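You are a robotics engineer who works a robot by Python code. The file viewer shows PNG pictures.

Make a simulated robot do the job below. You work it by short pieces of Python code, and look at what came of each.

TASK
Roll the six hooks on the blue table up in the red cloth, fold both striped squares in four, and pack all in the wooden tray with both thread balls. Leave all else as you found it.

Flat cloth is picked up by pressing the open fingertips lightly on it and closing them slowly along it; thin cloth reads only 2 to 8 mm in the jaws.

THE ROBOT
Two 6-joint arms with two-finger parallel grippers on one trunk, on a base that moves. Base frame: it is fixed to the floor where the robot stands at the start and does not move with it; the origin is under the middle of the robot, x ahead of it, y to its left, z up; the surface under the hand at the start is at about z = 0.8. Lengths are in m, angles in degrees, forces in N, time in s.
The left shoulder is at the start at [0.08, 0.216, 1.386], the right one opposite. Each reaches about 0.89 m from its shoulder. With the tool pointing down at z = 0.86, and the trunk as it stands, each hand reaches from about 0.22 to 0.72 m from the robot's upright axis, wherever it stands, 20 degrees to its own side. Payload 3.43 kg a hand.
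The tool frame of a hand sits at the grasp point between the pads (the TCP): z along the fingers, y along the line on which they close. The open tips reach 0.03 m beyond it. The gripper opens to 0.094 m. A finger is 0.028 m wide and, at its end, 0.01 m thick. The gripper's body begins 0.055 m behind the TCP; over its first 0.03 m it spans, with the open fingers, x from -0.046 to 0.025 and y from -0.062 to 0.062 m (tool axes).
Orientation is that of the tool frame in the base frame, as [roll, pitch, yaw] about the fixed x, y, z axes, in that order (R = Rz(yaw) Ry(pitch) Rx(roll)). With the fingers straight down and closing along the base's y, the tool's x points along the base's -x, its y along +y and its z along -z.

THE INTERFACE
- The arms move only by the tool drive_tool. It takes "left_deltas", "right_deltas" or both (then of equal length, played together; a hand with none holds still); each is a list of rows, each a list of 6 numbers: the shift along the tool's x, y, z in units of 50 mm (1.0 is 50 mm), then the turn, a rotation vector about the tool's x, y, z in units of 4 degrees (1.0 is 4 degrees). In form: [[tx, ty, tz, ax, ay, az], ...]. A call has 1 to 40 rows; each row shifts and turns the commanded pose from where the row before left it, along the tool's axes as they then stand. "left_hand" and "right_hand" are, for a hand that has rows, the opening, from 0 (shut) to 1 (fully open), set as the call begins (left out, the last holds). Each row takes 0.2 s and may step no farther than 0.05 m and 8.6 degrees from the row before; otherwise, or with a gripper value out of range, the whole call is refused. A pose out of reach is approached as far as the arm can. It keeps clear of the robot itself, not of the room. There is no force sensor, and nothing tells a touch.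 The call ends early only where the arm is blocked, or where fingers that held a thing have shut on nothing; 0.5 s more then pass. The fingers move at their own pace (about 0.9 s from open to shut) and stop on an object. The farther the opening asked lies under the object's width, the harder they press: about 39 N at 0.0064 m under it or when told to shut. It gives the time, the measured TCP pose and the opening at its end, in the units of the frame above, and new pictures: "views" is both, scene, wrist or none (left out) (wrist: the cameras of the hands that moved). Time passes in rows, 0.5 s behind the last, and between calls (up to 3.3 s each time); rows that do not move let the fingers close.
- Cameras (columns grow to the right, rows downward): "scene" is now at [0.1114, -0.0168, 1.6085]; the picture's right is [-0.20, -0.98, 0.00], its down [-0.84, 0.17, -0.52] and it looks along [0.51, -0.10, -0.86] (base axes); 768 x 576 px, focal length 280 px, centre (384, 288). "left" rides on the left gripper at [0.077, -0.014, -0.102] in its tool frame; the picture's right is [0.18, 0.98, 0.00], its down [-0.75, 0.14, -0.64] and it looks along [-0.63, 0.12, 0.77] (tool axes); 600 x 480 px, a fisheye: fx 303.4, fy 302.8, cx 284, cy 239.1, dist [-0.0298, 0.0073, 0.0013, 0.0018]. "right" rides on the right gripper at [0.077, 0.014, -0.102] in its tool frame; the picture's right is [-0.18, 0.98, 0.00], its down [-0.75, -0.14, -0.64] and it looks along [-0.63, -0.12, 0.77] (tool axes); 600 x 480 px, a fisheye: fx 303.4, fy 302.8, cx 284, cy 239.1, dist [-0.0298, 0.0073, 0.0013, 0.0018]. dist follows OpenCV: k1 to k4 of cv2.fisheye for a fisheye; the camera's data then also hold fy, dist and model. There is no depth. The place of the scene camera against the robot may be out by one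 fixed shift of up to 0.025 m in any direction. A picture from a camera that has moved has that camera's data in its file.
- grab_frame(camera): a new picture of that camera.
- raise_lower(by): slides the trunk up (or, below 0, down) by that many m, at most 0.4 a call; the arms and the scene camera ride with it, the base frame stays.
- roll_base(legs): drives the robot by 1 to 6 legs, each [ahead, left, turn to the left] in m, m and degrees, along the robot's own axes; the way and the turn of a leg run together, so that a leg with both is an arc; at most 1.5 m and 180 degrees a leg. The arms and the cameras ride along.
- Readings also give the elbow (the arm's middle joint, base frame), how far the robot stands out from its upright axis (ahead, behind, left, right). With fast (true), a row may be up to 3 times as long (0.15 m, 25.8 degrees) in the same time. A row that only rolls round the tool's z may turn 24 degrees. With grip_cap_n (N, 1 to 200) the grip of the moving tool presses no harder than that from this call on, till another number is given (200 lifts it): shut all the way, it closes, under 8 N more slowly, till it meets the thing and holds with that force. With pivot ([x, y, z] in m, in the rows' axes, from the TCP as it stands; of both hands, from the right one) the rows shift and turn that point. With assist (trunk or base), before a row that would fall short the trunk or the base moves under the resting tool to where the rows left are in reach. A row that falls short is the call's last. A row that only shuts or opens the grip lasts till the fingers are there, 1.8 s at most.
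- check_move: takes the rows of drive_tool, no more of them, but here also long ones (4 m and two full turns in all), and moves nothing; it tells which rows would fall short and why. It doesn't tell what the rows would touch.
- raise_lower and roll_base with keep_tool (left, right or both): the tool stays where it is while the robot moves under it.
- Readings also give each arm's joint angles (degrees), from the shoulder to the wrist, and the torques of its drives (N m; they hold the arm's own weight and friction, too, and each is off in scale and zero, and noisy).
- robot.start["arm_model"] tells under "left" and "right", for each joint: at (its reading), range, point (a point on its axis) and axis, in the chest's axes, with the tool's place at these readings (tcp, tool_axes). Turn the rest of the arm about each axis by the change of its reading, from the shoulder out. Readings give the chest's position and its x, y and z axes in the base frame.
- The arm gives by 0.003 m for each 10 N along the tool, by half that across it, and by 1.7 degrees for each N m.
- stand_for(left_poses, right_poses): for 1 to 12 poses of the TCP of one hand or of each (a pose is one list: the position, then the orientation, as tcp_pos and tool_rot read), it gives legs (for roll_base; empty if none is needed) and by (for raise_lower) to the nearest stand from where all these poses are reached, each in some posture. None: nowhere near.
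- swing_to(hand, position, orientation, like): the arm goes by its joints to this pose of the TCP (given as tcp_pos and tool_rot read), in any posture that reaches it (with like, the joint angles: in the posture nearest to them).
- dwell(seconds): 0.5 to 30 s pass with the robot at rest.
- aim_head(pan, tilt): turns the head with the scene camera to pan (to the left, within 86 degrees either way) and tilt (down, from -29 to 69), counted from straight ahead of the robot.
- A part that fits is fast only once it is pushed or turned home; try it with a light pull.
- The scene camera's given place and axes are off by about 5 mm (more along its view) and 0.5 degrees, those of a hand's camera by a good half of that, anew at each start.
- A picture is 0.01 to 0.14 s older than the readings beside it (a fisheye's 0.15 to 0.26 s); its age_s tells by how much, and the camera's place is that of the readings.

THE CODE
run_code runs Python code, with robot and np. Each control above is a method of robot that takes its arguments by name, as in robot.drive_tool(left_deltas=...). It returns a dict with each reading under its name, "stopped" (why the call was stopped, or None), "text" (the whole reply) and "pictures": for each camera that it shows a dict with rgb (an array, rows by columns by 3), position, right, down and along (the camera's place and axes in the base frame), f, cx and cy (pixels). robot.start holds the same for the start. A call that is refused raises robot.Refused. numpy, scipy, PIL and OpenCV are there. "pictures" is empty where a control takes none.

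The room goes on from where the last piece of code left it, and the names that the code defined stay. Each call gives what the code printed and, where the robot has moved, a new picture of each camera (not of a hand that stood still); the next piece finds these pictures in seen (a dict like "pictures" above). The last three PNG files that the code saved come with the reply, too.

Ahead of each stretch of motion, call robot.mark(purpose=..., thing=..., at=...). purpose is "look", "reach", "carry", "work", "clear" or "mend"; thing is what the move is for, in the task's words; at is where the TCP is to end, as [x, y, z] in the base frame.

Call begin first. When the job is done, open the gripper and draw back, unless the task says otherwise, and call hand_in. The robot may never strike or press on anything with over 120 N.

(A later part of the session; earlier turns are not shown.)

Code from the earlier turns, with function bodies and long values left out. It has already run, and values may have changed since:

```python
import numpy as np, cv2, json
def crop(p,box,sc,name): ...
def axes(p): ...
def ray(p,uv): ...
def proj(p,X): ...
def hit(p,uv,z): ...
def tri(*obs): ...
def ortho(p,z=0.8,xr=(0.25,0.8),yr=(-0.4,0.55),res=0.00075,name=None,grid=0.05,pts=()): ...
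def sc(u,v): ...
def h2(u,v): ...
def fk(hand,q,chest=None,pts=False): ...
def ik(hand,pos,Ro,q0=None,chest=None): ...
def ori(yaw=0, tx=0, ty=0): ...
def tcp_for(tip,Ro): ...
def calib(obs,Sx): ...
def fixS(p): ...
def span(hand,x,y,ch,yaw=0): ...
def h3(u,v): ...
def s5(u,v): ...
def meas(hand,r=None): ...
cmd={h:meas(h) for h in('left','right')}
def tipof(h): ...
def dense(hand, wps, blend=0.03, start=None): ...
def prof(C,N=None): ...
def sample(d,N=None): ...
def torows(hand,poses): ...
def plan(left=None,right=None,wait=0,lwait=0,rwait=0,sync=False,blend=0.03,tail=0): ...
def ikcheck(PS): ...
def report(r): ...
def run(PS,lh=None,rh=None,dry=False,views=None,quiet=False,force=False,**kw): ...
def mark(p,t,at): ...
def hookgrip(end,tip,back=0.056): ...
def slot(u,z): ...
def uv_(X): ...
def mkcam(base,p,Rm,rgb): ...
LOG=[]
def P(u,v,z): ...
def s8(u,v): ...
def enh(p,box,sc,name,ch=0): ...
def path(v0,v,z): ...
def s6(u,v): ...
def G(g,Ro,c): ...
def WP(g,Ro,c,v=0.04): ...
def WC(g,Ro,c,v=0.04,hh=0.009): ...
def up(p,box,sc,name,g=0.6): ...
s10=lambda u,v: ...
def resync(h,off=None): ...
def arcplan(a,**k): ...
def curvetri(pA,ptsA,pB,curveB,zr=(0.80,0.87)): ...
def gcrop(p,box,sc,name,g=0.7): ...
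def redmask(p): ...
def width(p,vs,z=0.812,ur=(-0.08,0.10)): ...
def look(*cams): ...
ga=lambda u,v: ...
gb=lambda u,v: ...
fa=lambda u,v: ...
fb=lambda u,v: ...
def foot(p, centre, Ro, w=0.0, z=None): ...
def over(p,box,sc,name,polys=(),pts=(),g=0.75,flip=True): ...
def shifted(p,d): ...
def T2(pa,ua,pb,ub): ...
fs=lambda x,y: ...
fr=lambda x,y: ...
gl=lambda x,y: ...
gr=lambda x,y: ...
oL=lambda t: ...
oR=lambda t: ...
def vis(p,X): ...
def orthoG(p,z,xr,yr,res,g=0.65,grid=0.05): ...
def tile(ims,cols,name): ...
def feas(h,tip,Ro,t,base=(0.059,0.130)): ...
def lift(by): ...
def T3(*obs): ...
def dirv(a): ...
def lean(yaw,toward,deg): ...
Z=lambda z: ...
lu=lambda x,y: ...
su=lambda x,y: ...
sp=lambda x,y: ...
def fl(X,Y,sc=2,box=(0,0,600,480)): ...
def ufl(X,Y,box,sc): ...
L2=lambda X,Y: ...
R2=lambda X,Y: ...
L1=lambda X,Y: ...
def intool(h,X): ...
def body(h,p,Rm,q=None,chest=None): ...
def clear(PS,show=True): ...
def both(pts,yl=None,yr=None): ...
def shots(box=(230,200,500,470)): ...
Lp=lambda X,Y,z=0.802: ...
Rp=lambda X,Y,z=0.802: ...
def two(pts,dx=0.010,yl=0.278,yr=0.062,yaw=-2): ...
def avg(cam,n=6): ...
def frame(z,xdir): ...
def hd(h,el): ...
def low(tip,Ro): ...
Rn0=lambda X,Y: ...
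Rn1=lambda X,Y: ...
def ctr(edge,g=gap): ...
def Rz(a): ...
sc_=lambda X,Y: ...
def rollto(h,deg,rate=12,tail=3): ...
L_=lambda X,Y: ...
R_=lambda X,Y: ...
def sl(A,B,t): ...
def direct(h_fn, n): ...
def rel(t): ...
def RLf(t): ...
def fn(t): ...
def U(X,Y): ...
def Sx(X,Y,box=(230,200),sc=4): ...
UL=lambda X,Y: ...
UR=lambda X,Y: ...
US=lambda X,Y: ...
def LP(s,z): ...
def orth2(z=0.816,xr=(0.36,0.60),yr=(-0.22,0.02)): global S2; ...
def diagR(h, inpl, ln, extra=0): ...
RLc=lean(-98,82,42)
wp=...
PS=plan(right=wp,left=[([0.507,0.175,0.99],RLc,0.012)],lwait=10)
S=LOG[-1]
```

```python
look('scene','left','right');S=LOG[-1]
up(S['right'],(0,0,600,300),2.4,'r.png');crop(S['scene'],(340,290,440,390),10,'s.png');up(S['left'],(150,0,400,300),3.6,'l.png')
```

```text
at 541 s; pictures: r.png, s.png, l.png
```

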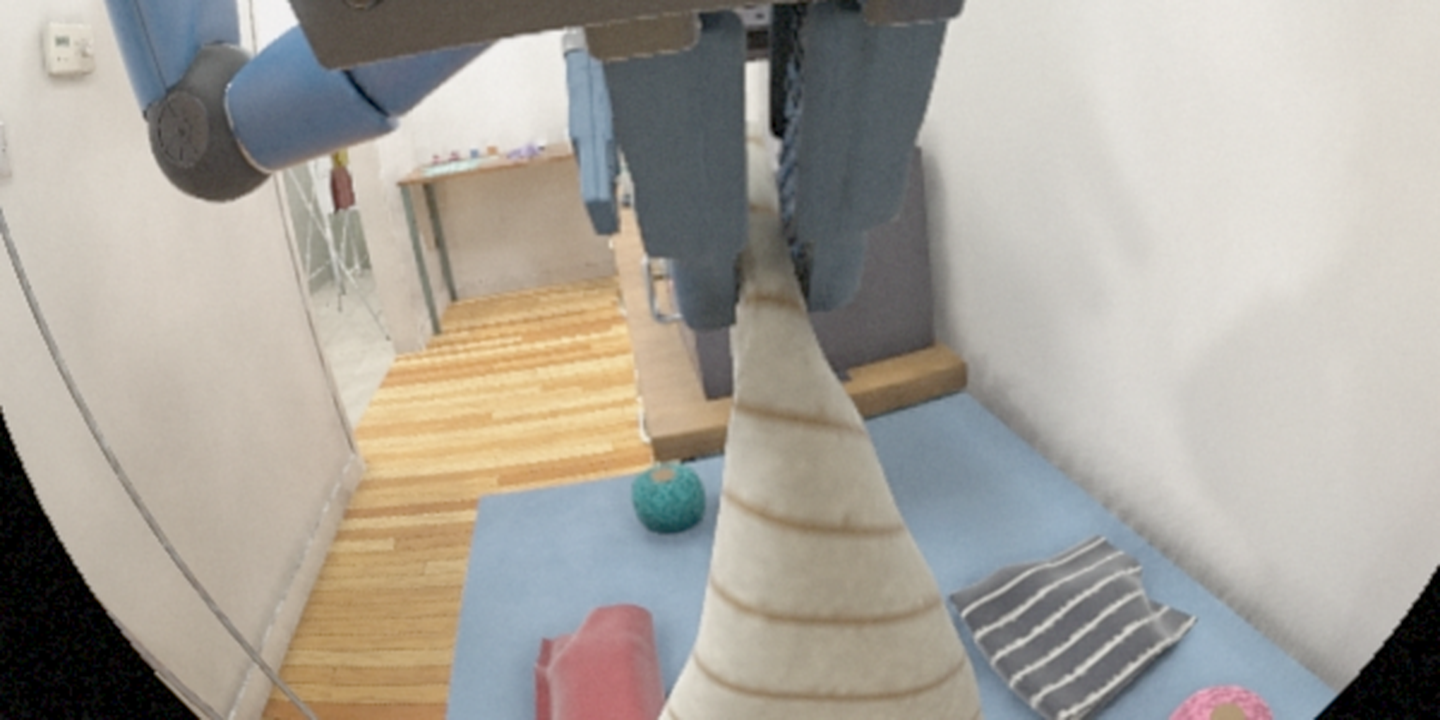

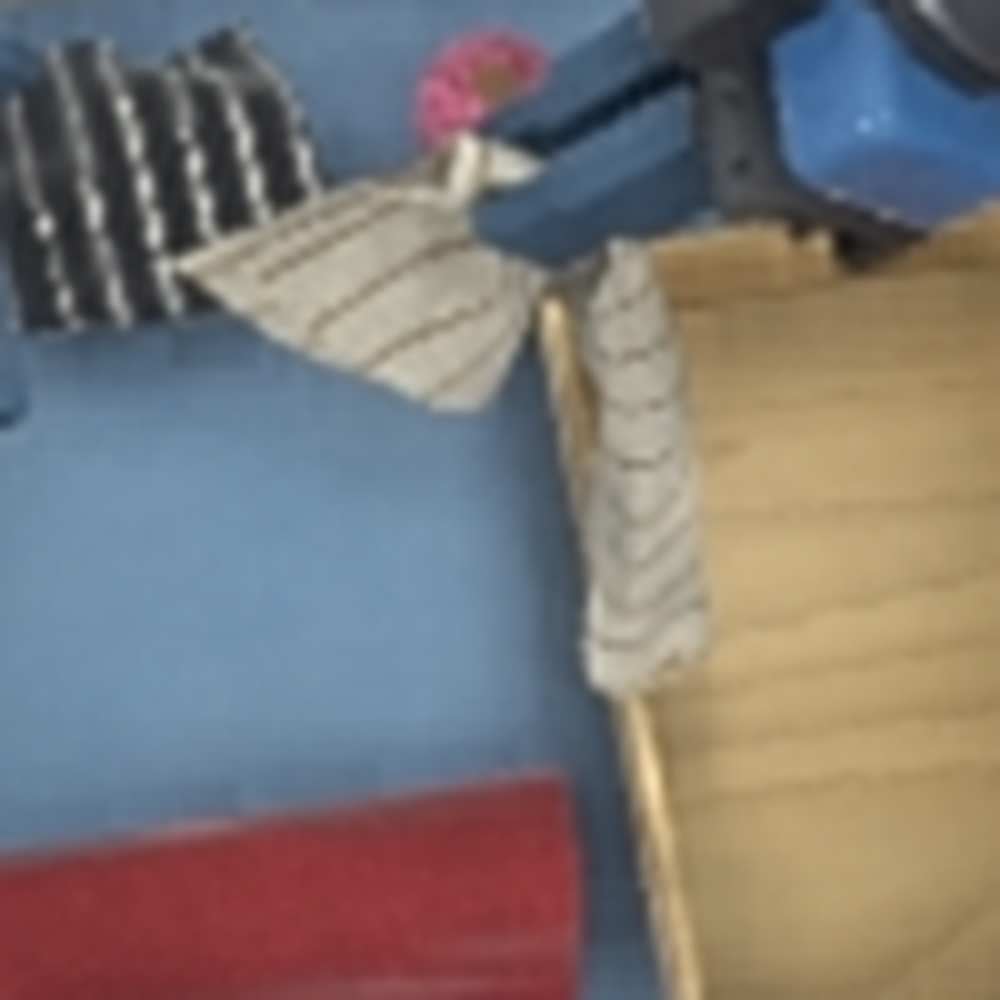

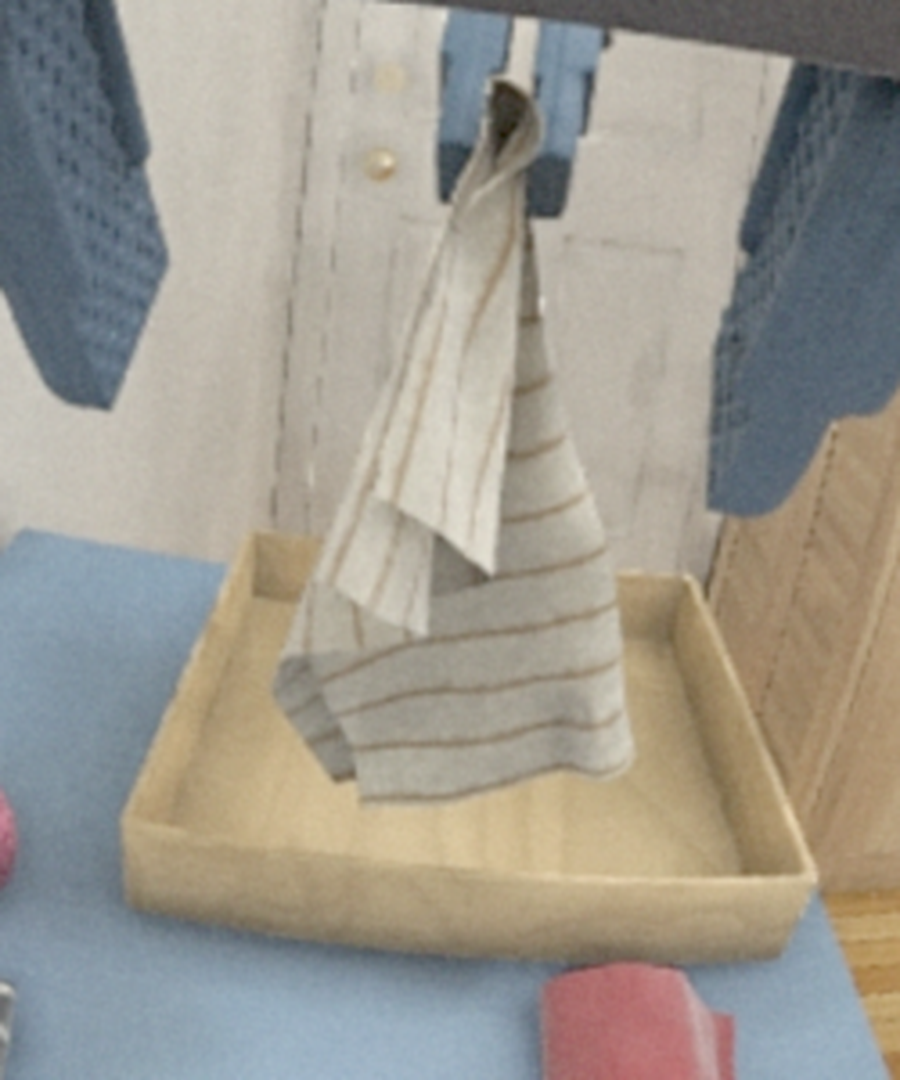

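```python
bl=(150,0,400,300); UL=lambda X,Y: ufl(X,Y,bl,3.6); US=lambda X,Y:(340+X/10-.5,290+Y/10-.5)
Sc=fixS(S['scene'])
G,_=T3((Sc,US(175,262)),(S['left'],UL(490,575)));print('G',G,_,intool('left',G),intool('right',G))
T,_=T3((Sc,US(462,132)),(S['left'],UL(505,80)));print('top',T,_,intool('right',T))
K,_=T3((Sc,US(470,410)),(S['left'],UL(278,670)));print('kink',K,_)
K,_=T3((Sc,US(610,690)),(S['left'],UL(630,765)));print('low crease',K,_)
def onplane(p,uv,X0,n):
    o=np.array(p['position']);d=ray(p,np.array(uv));d=d[-1] if isinstance(d,tuple) else d
    return o+d*((X0-o)@n)/(d@n)
for yy in (0.125,0.135,0.145): print('F',onplane(S['left'],UL(425,632),np.array([0,yy,0]),np.array([0,1,0])),np.linalg.norm(onplane(S['left'],UL(425,632),np.array([0,yy,0]),np.array([0,1,0]))-T))
print(np.linalg.norm(G-T))
```

```text
G [0.5   0.138 1.051] [12.9 12.9] [-2.1 -2.8 54.1] [-30.5   0.5  99.9]
top [0.492 0.06  1.134] [1.1 1.1] [-27.5  -2.1 -13.7]
kink [0.516 0.052 0.951] [18.4 18.4]
low crease [0.415 0.031 0.919] [0.6 0.6]
F [0.498 0.125 1.022] 0.1290235745409847
F [0.499 0.135 1.028] 0.12949828104467767
F [0.5   0.145 1.034] 0.13100718744034057
0.11364827319409655
at 541 s; pictures: none, as the robot has not moved
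```

```python
print(T3((Sc,US(175,262)),(S['left'],UL(425,632))))
RLc=lean(-94,86,50)
mid=np.array([0.495,0.099,1.085]); tcl=mid+RLc[:,2]*0.020
PS=plan(left=[(tcl-RLc[:,2]*0.045,RLc,0.012)]); print(clear(PS,False)); run(PS,dry=True)
mark('reach','beige striped square, middle of the hem',tcl)
r=run(PS,lh=0.06)
look('scene','left','right');S=LOG[-1]
crop(S['scene'],(340,290,440,390),10,'s.png');up(S['left'],(150,0,400,300),3.6,'l.png')
```

```text
(array([0.509, 0.138, 1.036]), array([11.3, 11.3]))
(5, np.float64(0.047), 'finger', 'finger', np.float64(0.069))
6 rows every row is in reach
6 rows
left tip [0.497 0.118 1.102] err mm [ 0.8 -0.2  1. ] deg 0.2 w 0.0602 q [-7.4, 5.4, 0.0, 110.3, 51.8, -103.6, -67.9]
right tip [0.489 0.05  1.106] err mm [-1.1 -0.5  0.5] deg 0.4 w 0.0118 q [3.6, 0.5, 0.0, 121.3, 45.5, -110.7, -64.6]
t 542.2 stopped None chest [0.0594, 0.1299, 1.5063]
at 542 s; pictures: scene, left, s.png, l.png
```

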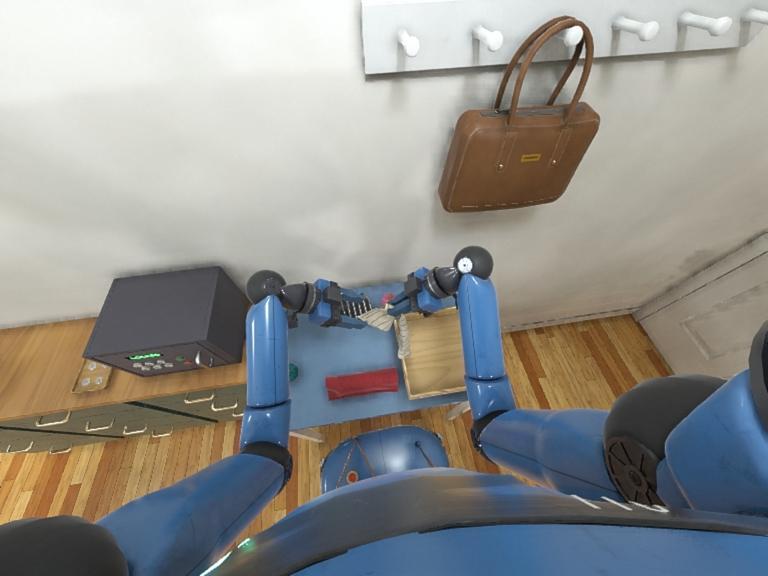

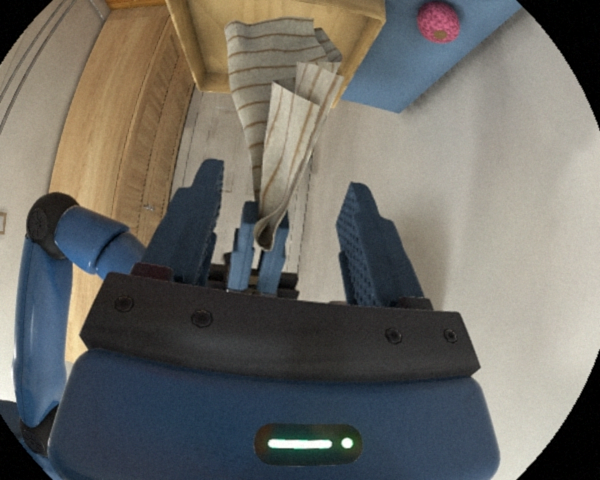

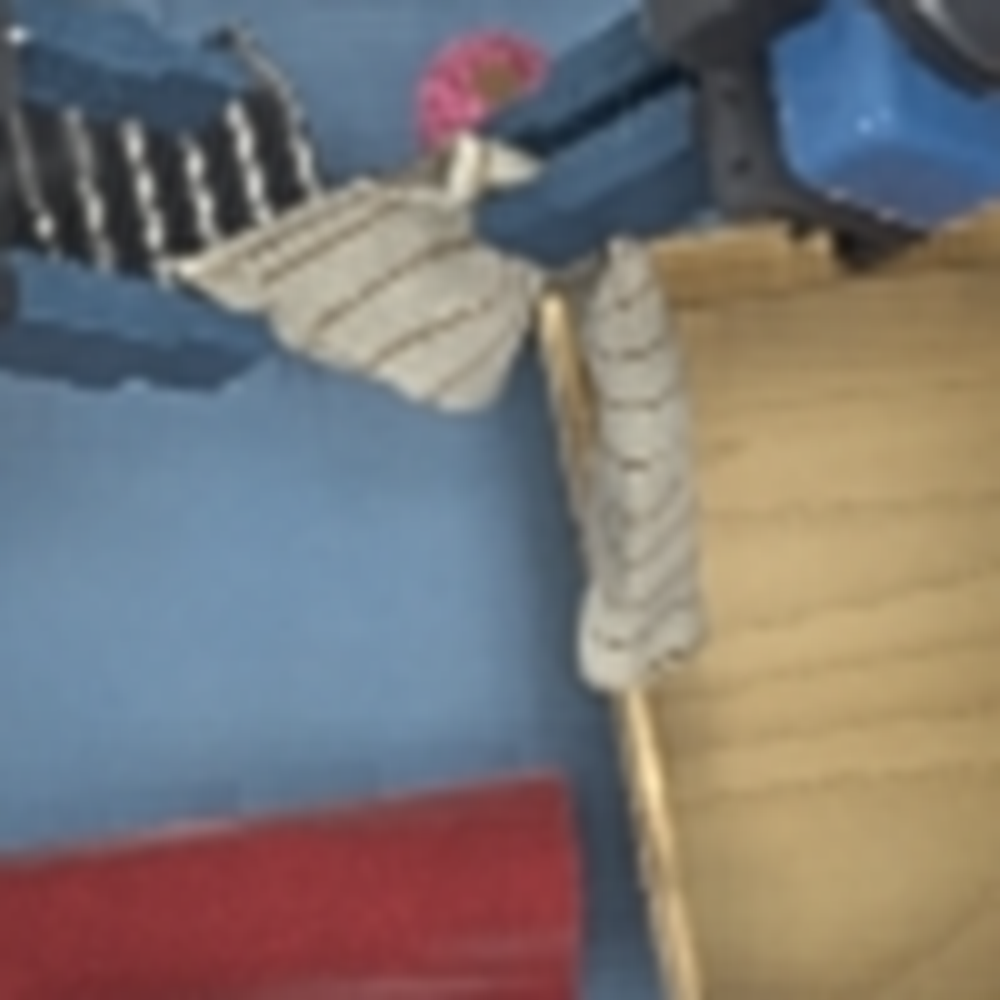

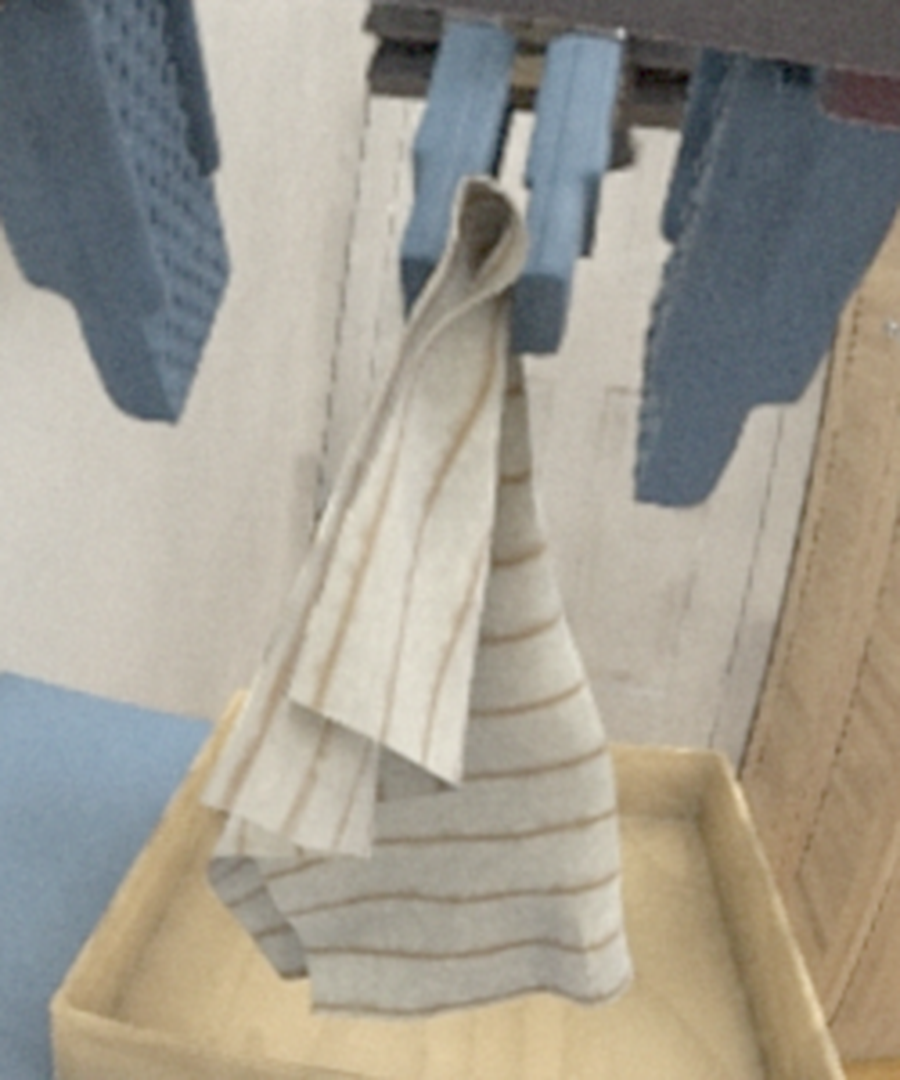

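```python
A=LOG[-2]['left'];B=S['left'];Sc=fixS(S['scene'])
for n,a,b in (('G',(372,497),(290,693)),('F',(330,590),(205,803)),('top',(505,80),(480,178)),('pleatG',(490,575),(460,785)),('pleatF',(425,632),(370,855)),('E',(360,800),(313,1010)),('D',(335,780),(283,978))):
    X,e=T3((A,UL(*a)),(B,UL(*b)));print(n,X,e,intool('left',X),np.linalg.norm(X-T))
print('G',T3((Sc,US(175,262)),(B,UL(290,693))),'F',T3((Sc,US(175,262)),(B,UL(205,803))))
up(B,(240,50,360,260),5,'z.png')
```

```text
G [0.512 0.089 1.037] [1. 1.] [32.  16.6 63.1] 0.10266162866426776
F [0.519 0.124 1.031] [1.8 1.8] [59.4 21.3 40.5] 0.12375835325342689
top [0.492 0.077 1.134] [0.6 0.6] [-51.1  -1.7  11.3] 0.016103105290595353
pleatG [0.475 0.034 0.991] [0.8 0.8] [ 30.  -17.  136.7] 0.14612956579693237
pleatF [0.493 0.064 0.987] [0.6 0.6] [ 53.5  -0.3 115.9] 0.14714040913358903
E [ 0.503 -0.013  0.861] [1.7 1.7] [100.6  14.3 255.3] 0.2829014139236493
D [ 0.514 -0.022  0.865] [3.2 3.2] [ 92.7  26.  258.5] 0.2819902657894417
G (array([0.508, 0.134, 1.061]), array([0.7, 0.7])) F (array([0.518, 0.134, 1.04 ]), array([0.7, 0.7]))
at 542 s; pictures: z.png
```

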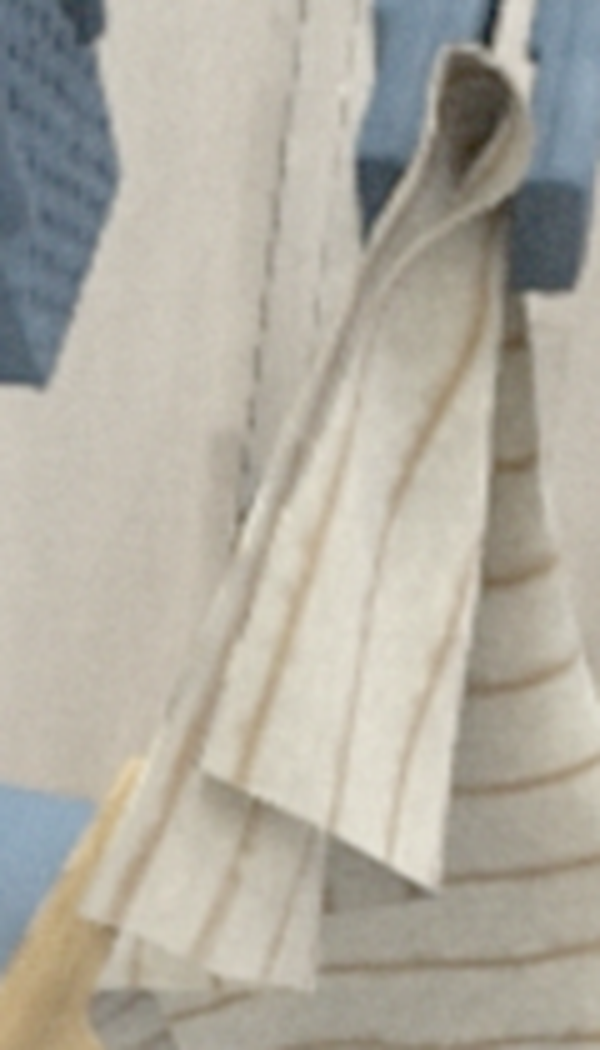

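```python
RLc=lean(-100,83,49)
tcl=np.array([0.502,0.087,1.076])
PS=plan(left=[(tcl,RLc,0.010)]); print(clear(PS,False))
r=run(PS,lh=0.045)
look('scene','left','right');S=LOG[-1]
crop(S['scene'],(340,290,440,390),10,'s.png');up(S['left'],(150,0,400,300),3.6,'l.png')
```

```text
(5, np.float64(0.025), 'finger', 'finger', np.float64(0.049))
6 rows
left tip [0.502 0.087 1.077] err mm [0.3 0.3 1. ] deg 0.3 w 0.0451 q [-12.1, 7.3, 0.0, 103.8, 49.7, -99.8, -73.5]
right tip [0.489 0.05  1.106] err mm [-1.  -0.3  0.5] deg 0.4 w 0.0118 q [3.6, 0.5, 0.0, 121.3, 45.5, -110.7, -64.6]
t 543.8 stopped None chest [0.0595, 0.1301, 1.5063]
at 544 s; pictures: scene, left, s.png, l.png
```

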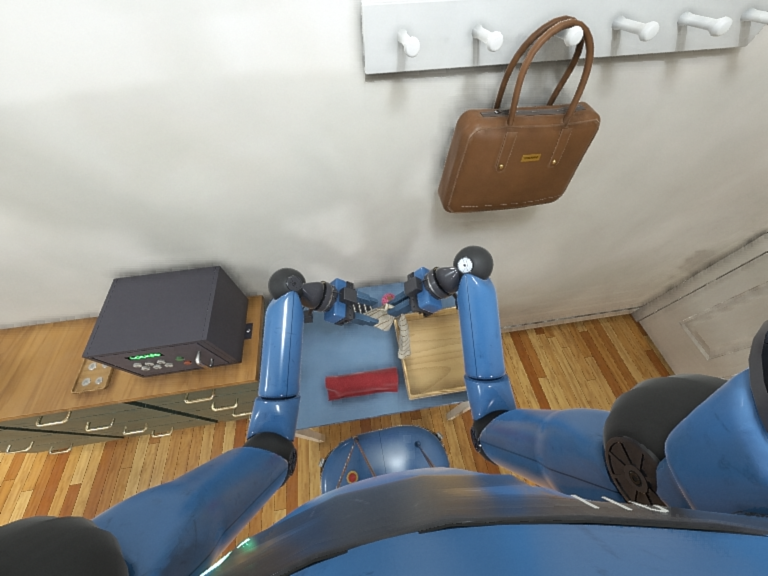

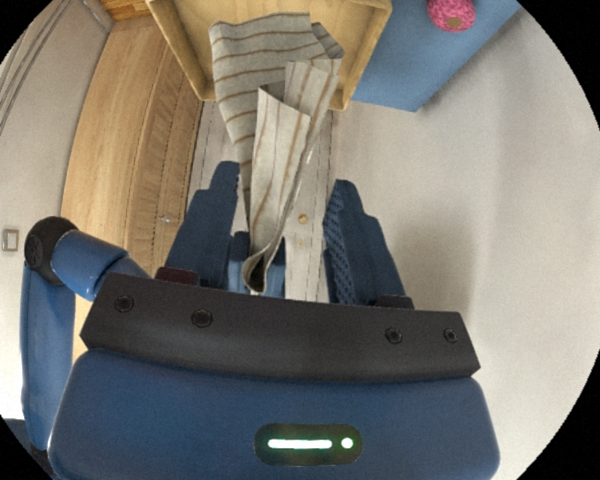

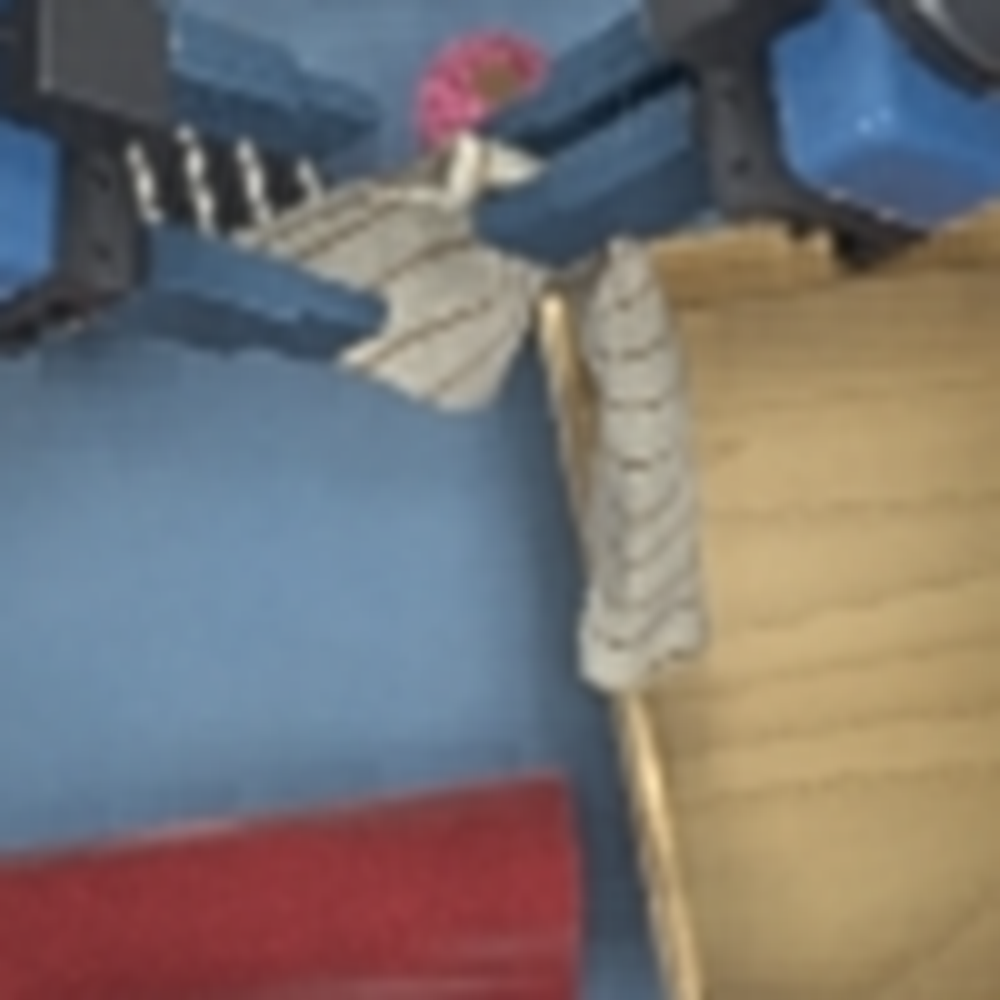

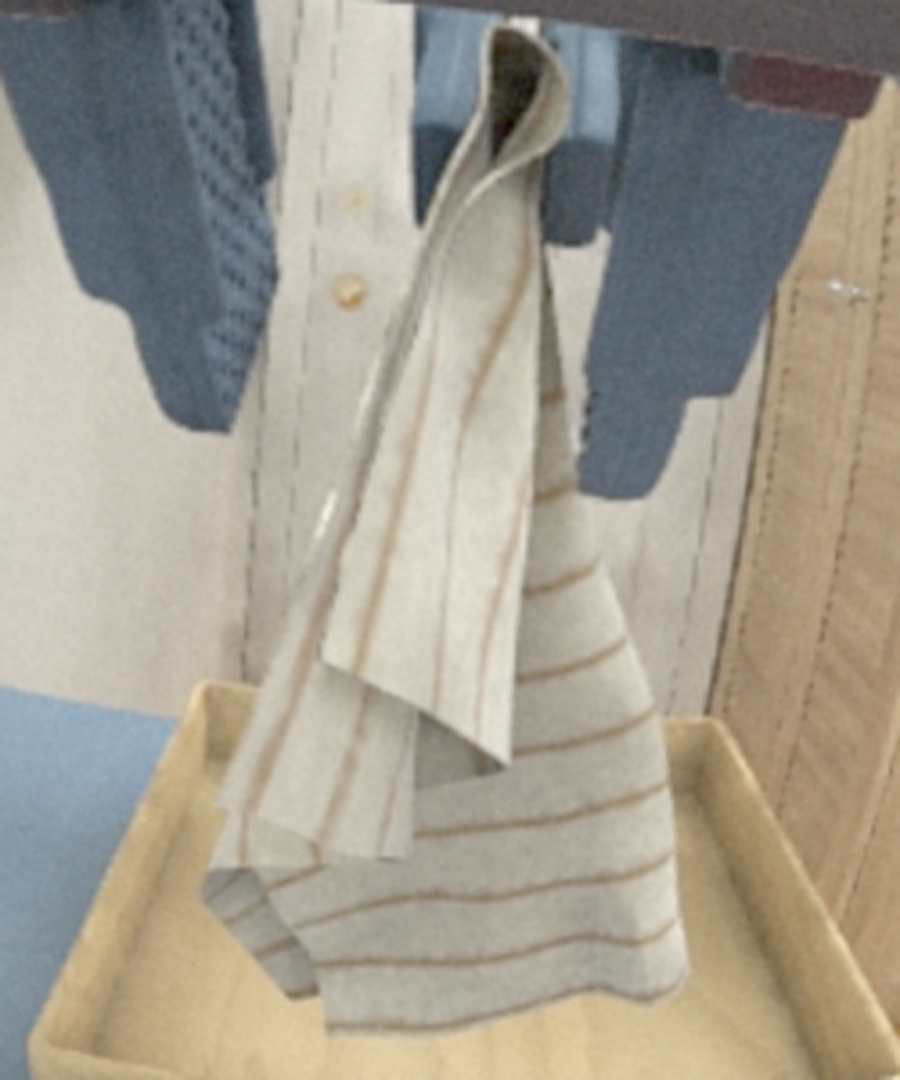

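```python
C=S['left']
for n,a,b,c in (('G',(372,497),(290,693),(322,660)),('F',(330,590),(205,803),(220,800))):
    X,e=T3((A,UL(*a)),(B,UL(*b)),(C,UL(*c)),(fixS(LOG[-2]['scene']),US(175,262)));print(n,X,e,intool('left',X))
print('T',intool('left',T))
r=run(plan(left=[],wait=1),lh=0,grip_cap_n=18)
look('scene','left','right');S=LOG[-1]
crop(S['scene'],(340,290,440,390),10,'s.png');up(S['left'],(150,0,400,300),3.6,'l.png')
```

```text
G [0.51  0.134 1.057] [2.2 3.8 1.4 0.4] [ 45.9   0.1 -22.5]
F [0.519 0.134 1.037] [2.5 2.3 1.8 1. ] [ 62.6   8.1 -10.6]
T [-61.2  -3.7 -16. ]
1 rows
left tip [0.503 0.087 1.077] err mm [0.5 0.5 1. ] deg 0.4 w 0.0022 q [-12.0, 7.3, 0.0, 103.8, 49.8, -99.7, -73.9]
right tip [0.489 0.05  1.106] err mm [-1.  -0.4  0.5] deg 0.4 w 0.0118 q [3.6, 0.5, 0.0, 121.3, 45.5, -110.8, -64.6]
t 547.1 stopped None chest [0.0595, 0.13, 1.5063]
at 547 s; pictures: scene, left, s.png, l.png
```

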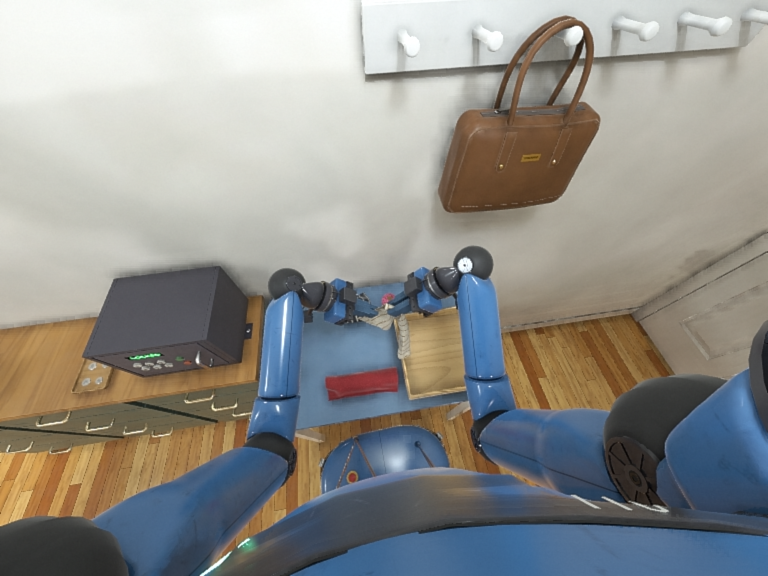

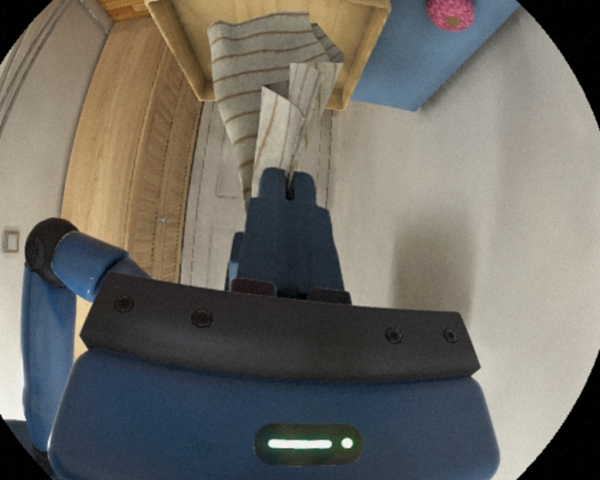

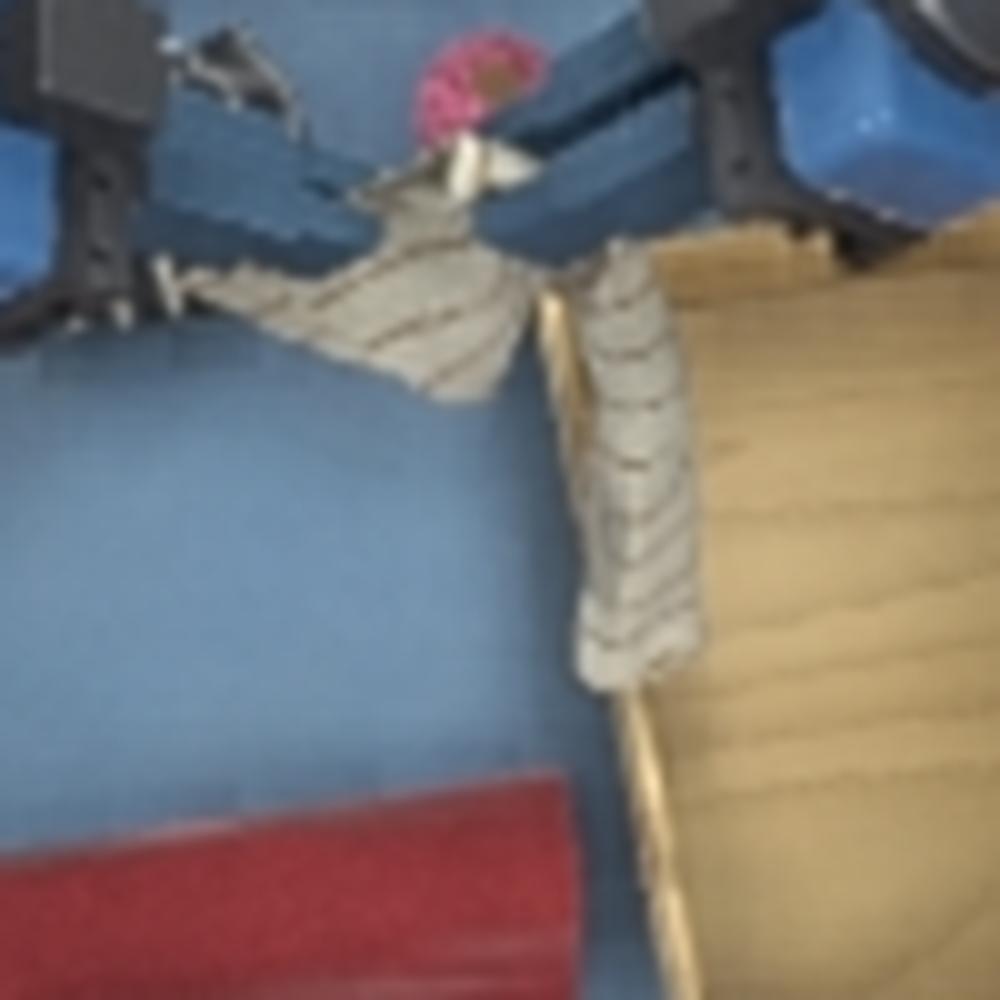

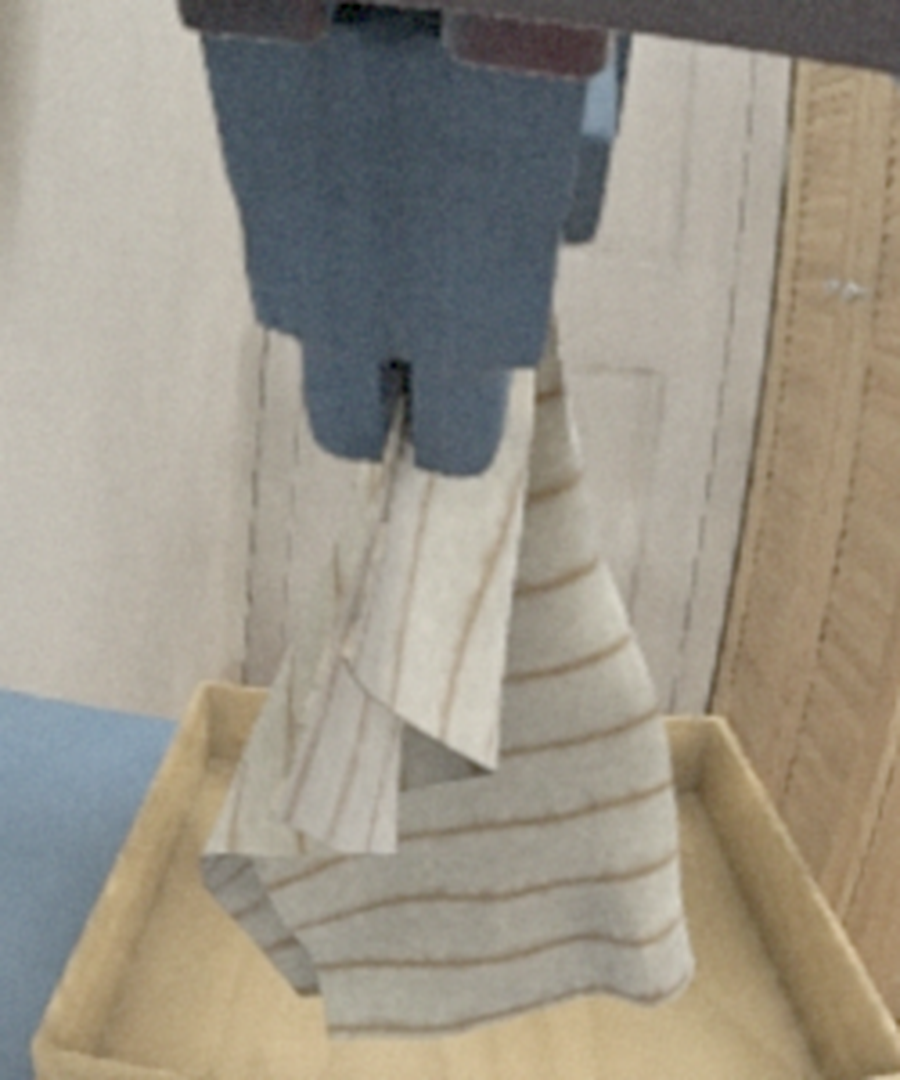

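```python
tR=cmd['right'][0]+cmd['right'][1][:,2]*.03; RH=cmd['right'][1]
RL2=lean(-3,90,22)
PS=plan(right=[(tR-RH[:,2]*0.045,RH,0.012),([0.475,-0.10,1.11],lean(82,-110,36),0.025),([0.47,-0.27,1.02],lean(90,-115,30),0.03)],
        left=[([0.49,0.10,1.085],lean(-70,105,36),0.012),([0.456,0.075,1.072],RL2,0.012)],wait=2,lwait=4)
print(clear(PS,False)); run(PS,dry=True)
```

```text
(0, np.float64(0.025), 'finger', 'finger', np.float64(0.049))
IK short right 5 [ 0.483 -0.001  1.155] 6.2 [   9.    1.    0.  125.   48. -115.  -64.]
IK short right 6 [ 0.48  -0.021  1.156] 11.8 [  12.    0.    0.  126.   48. -115.  -67.]
IK short right 7 [ 0.478 -0.045  1.151] 15.1 [  15.   -1.    0.  126.   47. -115.  -72.]
IK short right 8 [ 0.475 -0.068  1.145] 17.7 [  19.   -2.    0.  127.   45. -115.  -76.]
IK short right 9 [ 0.472 -0.092  1.14 ] 19.7 [  23.   -2.    0.  126.   44. -115.  -80.]
IK short right 10 [ 0.47  -0.115  1.133] 20.0 [  26.   -2.    0.  126.   43. -115.  -85.]
IK short right 11 [ 0.468 -0.141  1.121] 21.9 [  30.   -2.    0.  123.   41. -115.  -91.]
IK short right 12 [ 0.467 -0.167  1.108] 21.9 [  33.   -1.    0.  120.   40. -115.  -97.]
IK short right 13 [ 0.467 -0.193  1.094] 20.8 [  36.    0.    0.  116.   38. -115. -104.]
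IK short right 14 [ 0.466 -0.219  1.08 ] 18.6 [  39.    2.    0.  112.   36. -115. -109.]
IK short right 15 [ 0.465 -0.245  1.067] 15.1 [  42.    4.    0.  108.   34. -115. -115.]
IK short right 16 [ 0.464 -0.271  1.053] 10.1 [  45.    7.    0.  103.   33. -115. -121.]
IK short right 17 [ 0.464 -0.284  1.046] 7.1 [  46.    8.    0.  101.   32. -115. -123.]
IK short right 18 [ 0.464 -0.284  1.046] 7.1 [  46.    8.    0.  101.   32. -115. -123.]
IK short right 19 [ 0.464 -0.284  1.046] 7.1 [  46.    8.    0.  101.   32. -115. -123.]
20 rows right hand would fall short: row 6, 7, 8, 9, 11, 13 (row 6: joint 5 at its end (1 is at the shoulder); short by 0.013 m and 0.0 degrees; no clear posture reaches the last pose from here; it does with the base -0.071 m ahead and 0.071 to the left; it does with the tool turned by [1.0, -13.0, -7.0] degrees about the base axes; with assist the robot looks for a place from which the rows are in reach)
at 547 s; pictures: scene
```

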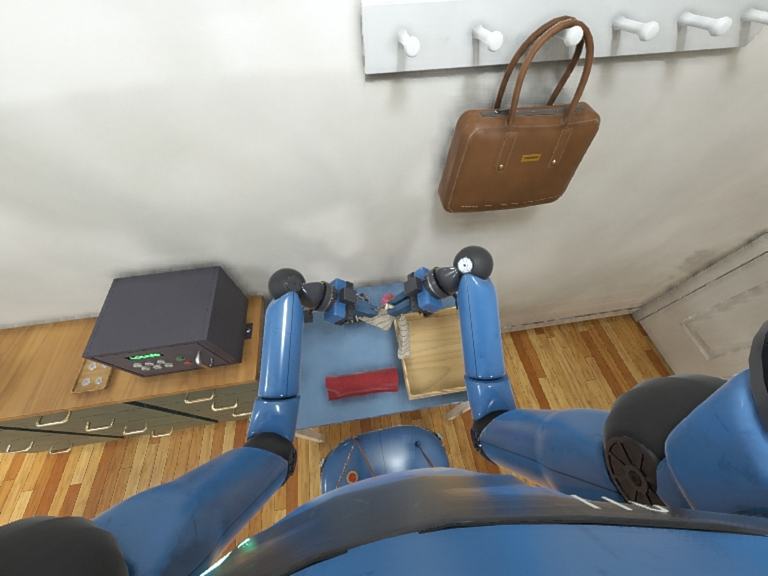

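```python
PS=plan(right=[([0.486,0.015,1.118],lean(82,-108,46),0.012),([0.485,-0.09,1.075],lean(80,-128,40),0.025),([0.49,-0.28,0.97],lean(85,-135,36),0.03)],
        left=[([0.49,0.10,1.085],lean(-70,105,36),0.012),([0.456,0.075,1.072],RL2,0.012)],wait=2,lwait=4)
print(clear(PS,False)); run(PS,dry=True)
mark('clear','beige striped square',[0.49,-0.28,0.97])
r=run(PS,rh=0.036)
```

```text
(0, np.float64(0.025), 'finger', 'finger', np.float64(0.049))
20 rows every row is in reach
20 rows
left tip [0.457 0.075 1.073] err mm [0.6 0.4 0.8] deg 0.4 w 0.0022 q [-30.0, 6.5, 0.0, 116.2, 19.9, -109.9, 36.2]
right tip [ 0.49 -0.28  0.97] err mm [-0.  -0.1 -0.4] deg 0.4 w 0.0358 q [49.1, 4.9, 0.0, 93.7, 36.5, -99.8, -128.3]
t 552.2 stopped None chest [0.0595, 0.13, 1.5063]
at 552 s; pictures: scene, right, left
```

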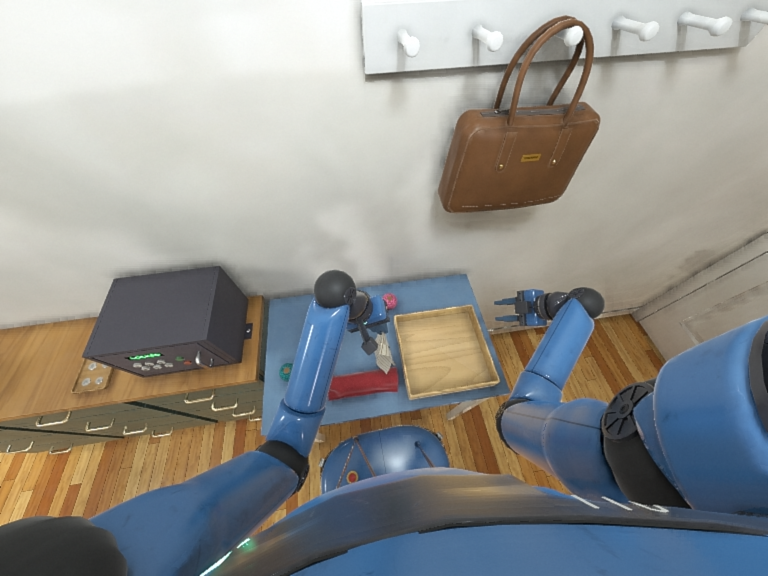

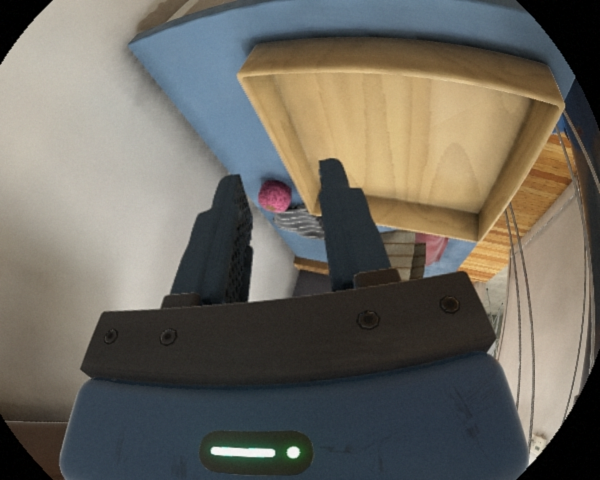

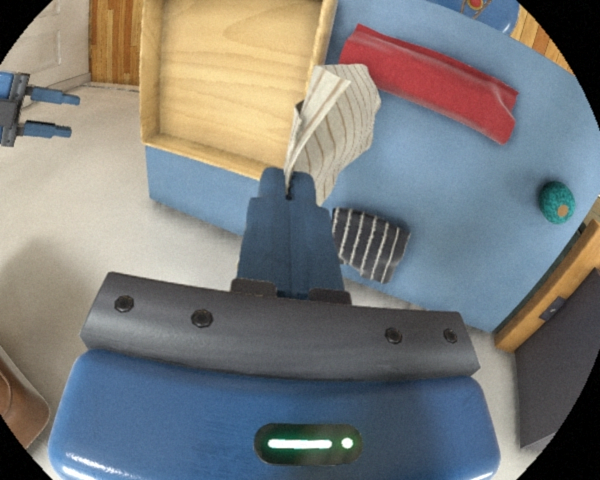

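```python
look('scene','left','right');S=LOG[-1]
crop(S['scene'],(320,290,440,410),8,'s.png');up(S['left'],(0,0,600,300),2.4,'l.png');up(S['right'],(0,0,600,300),2.4,'r.png')
```

```text
at 554 s; pictures: s.png, l.png, r.png
```

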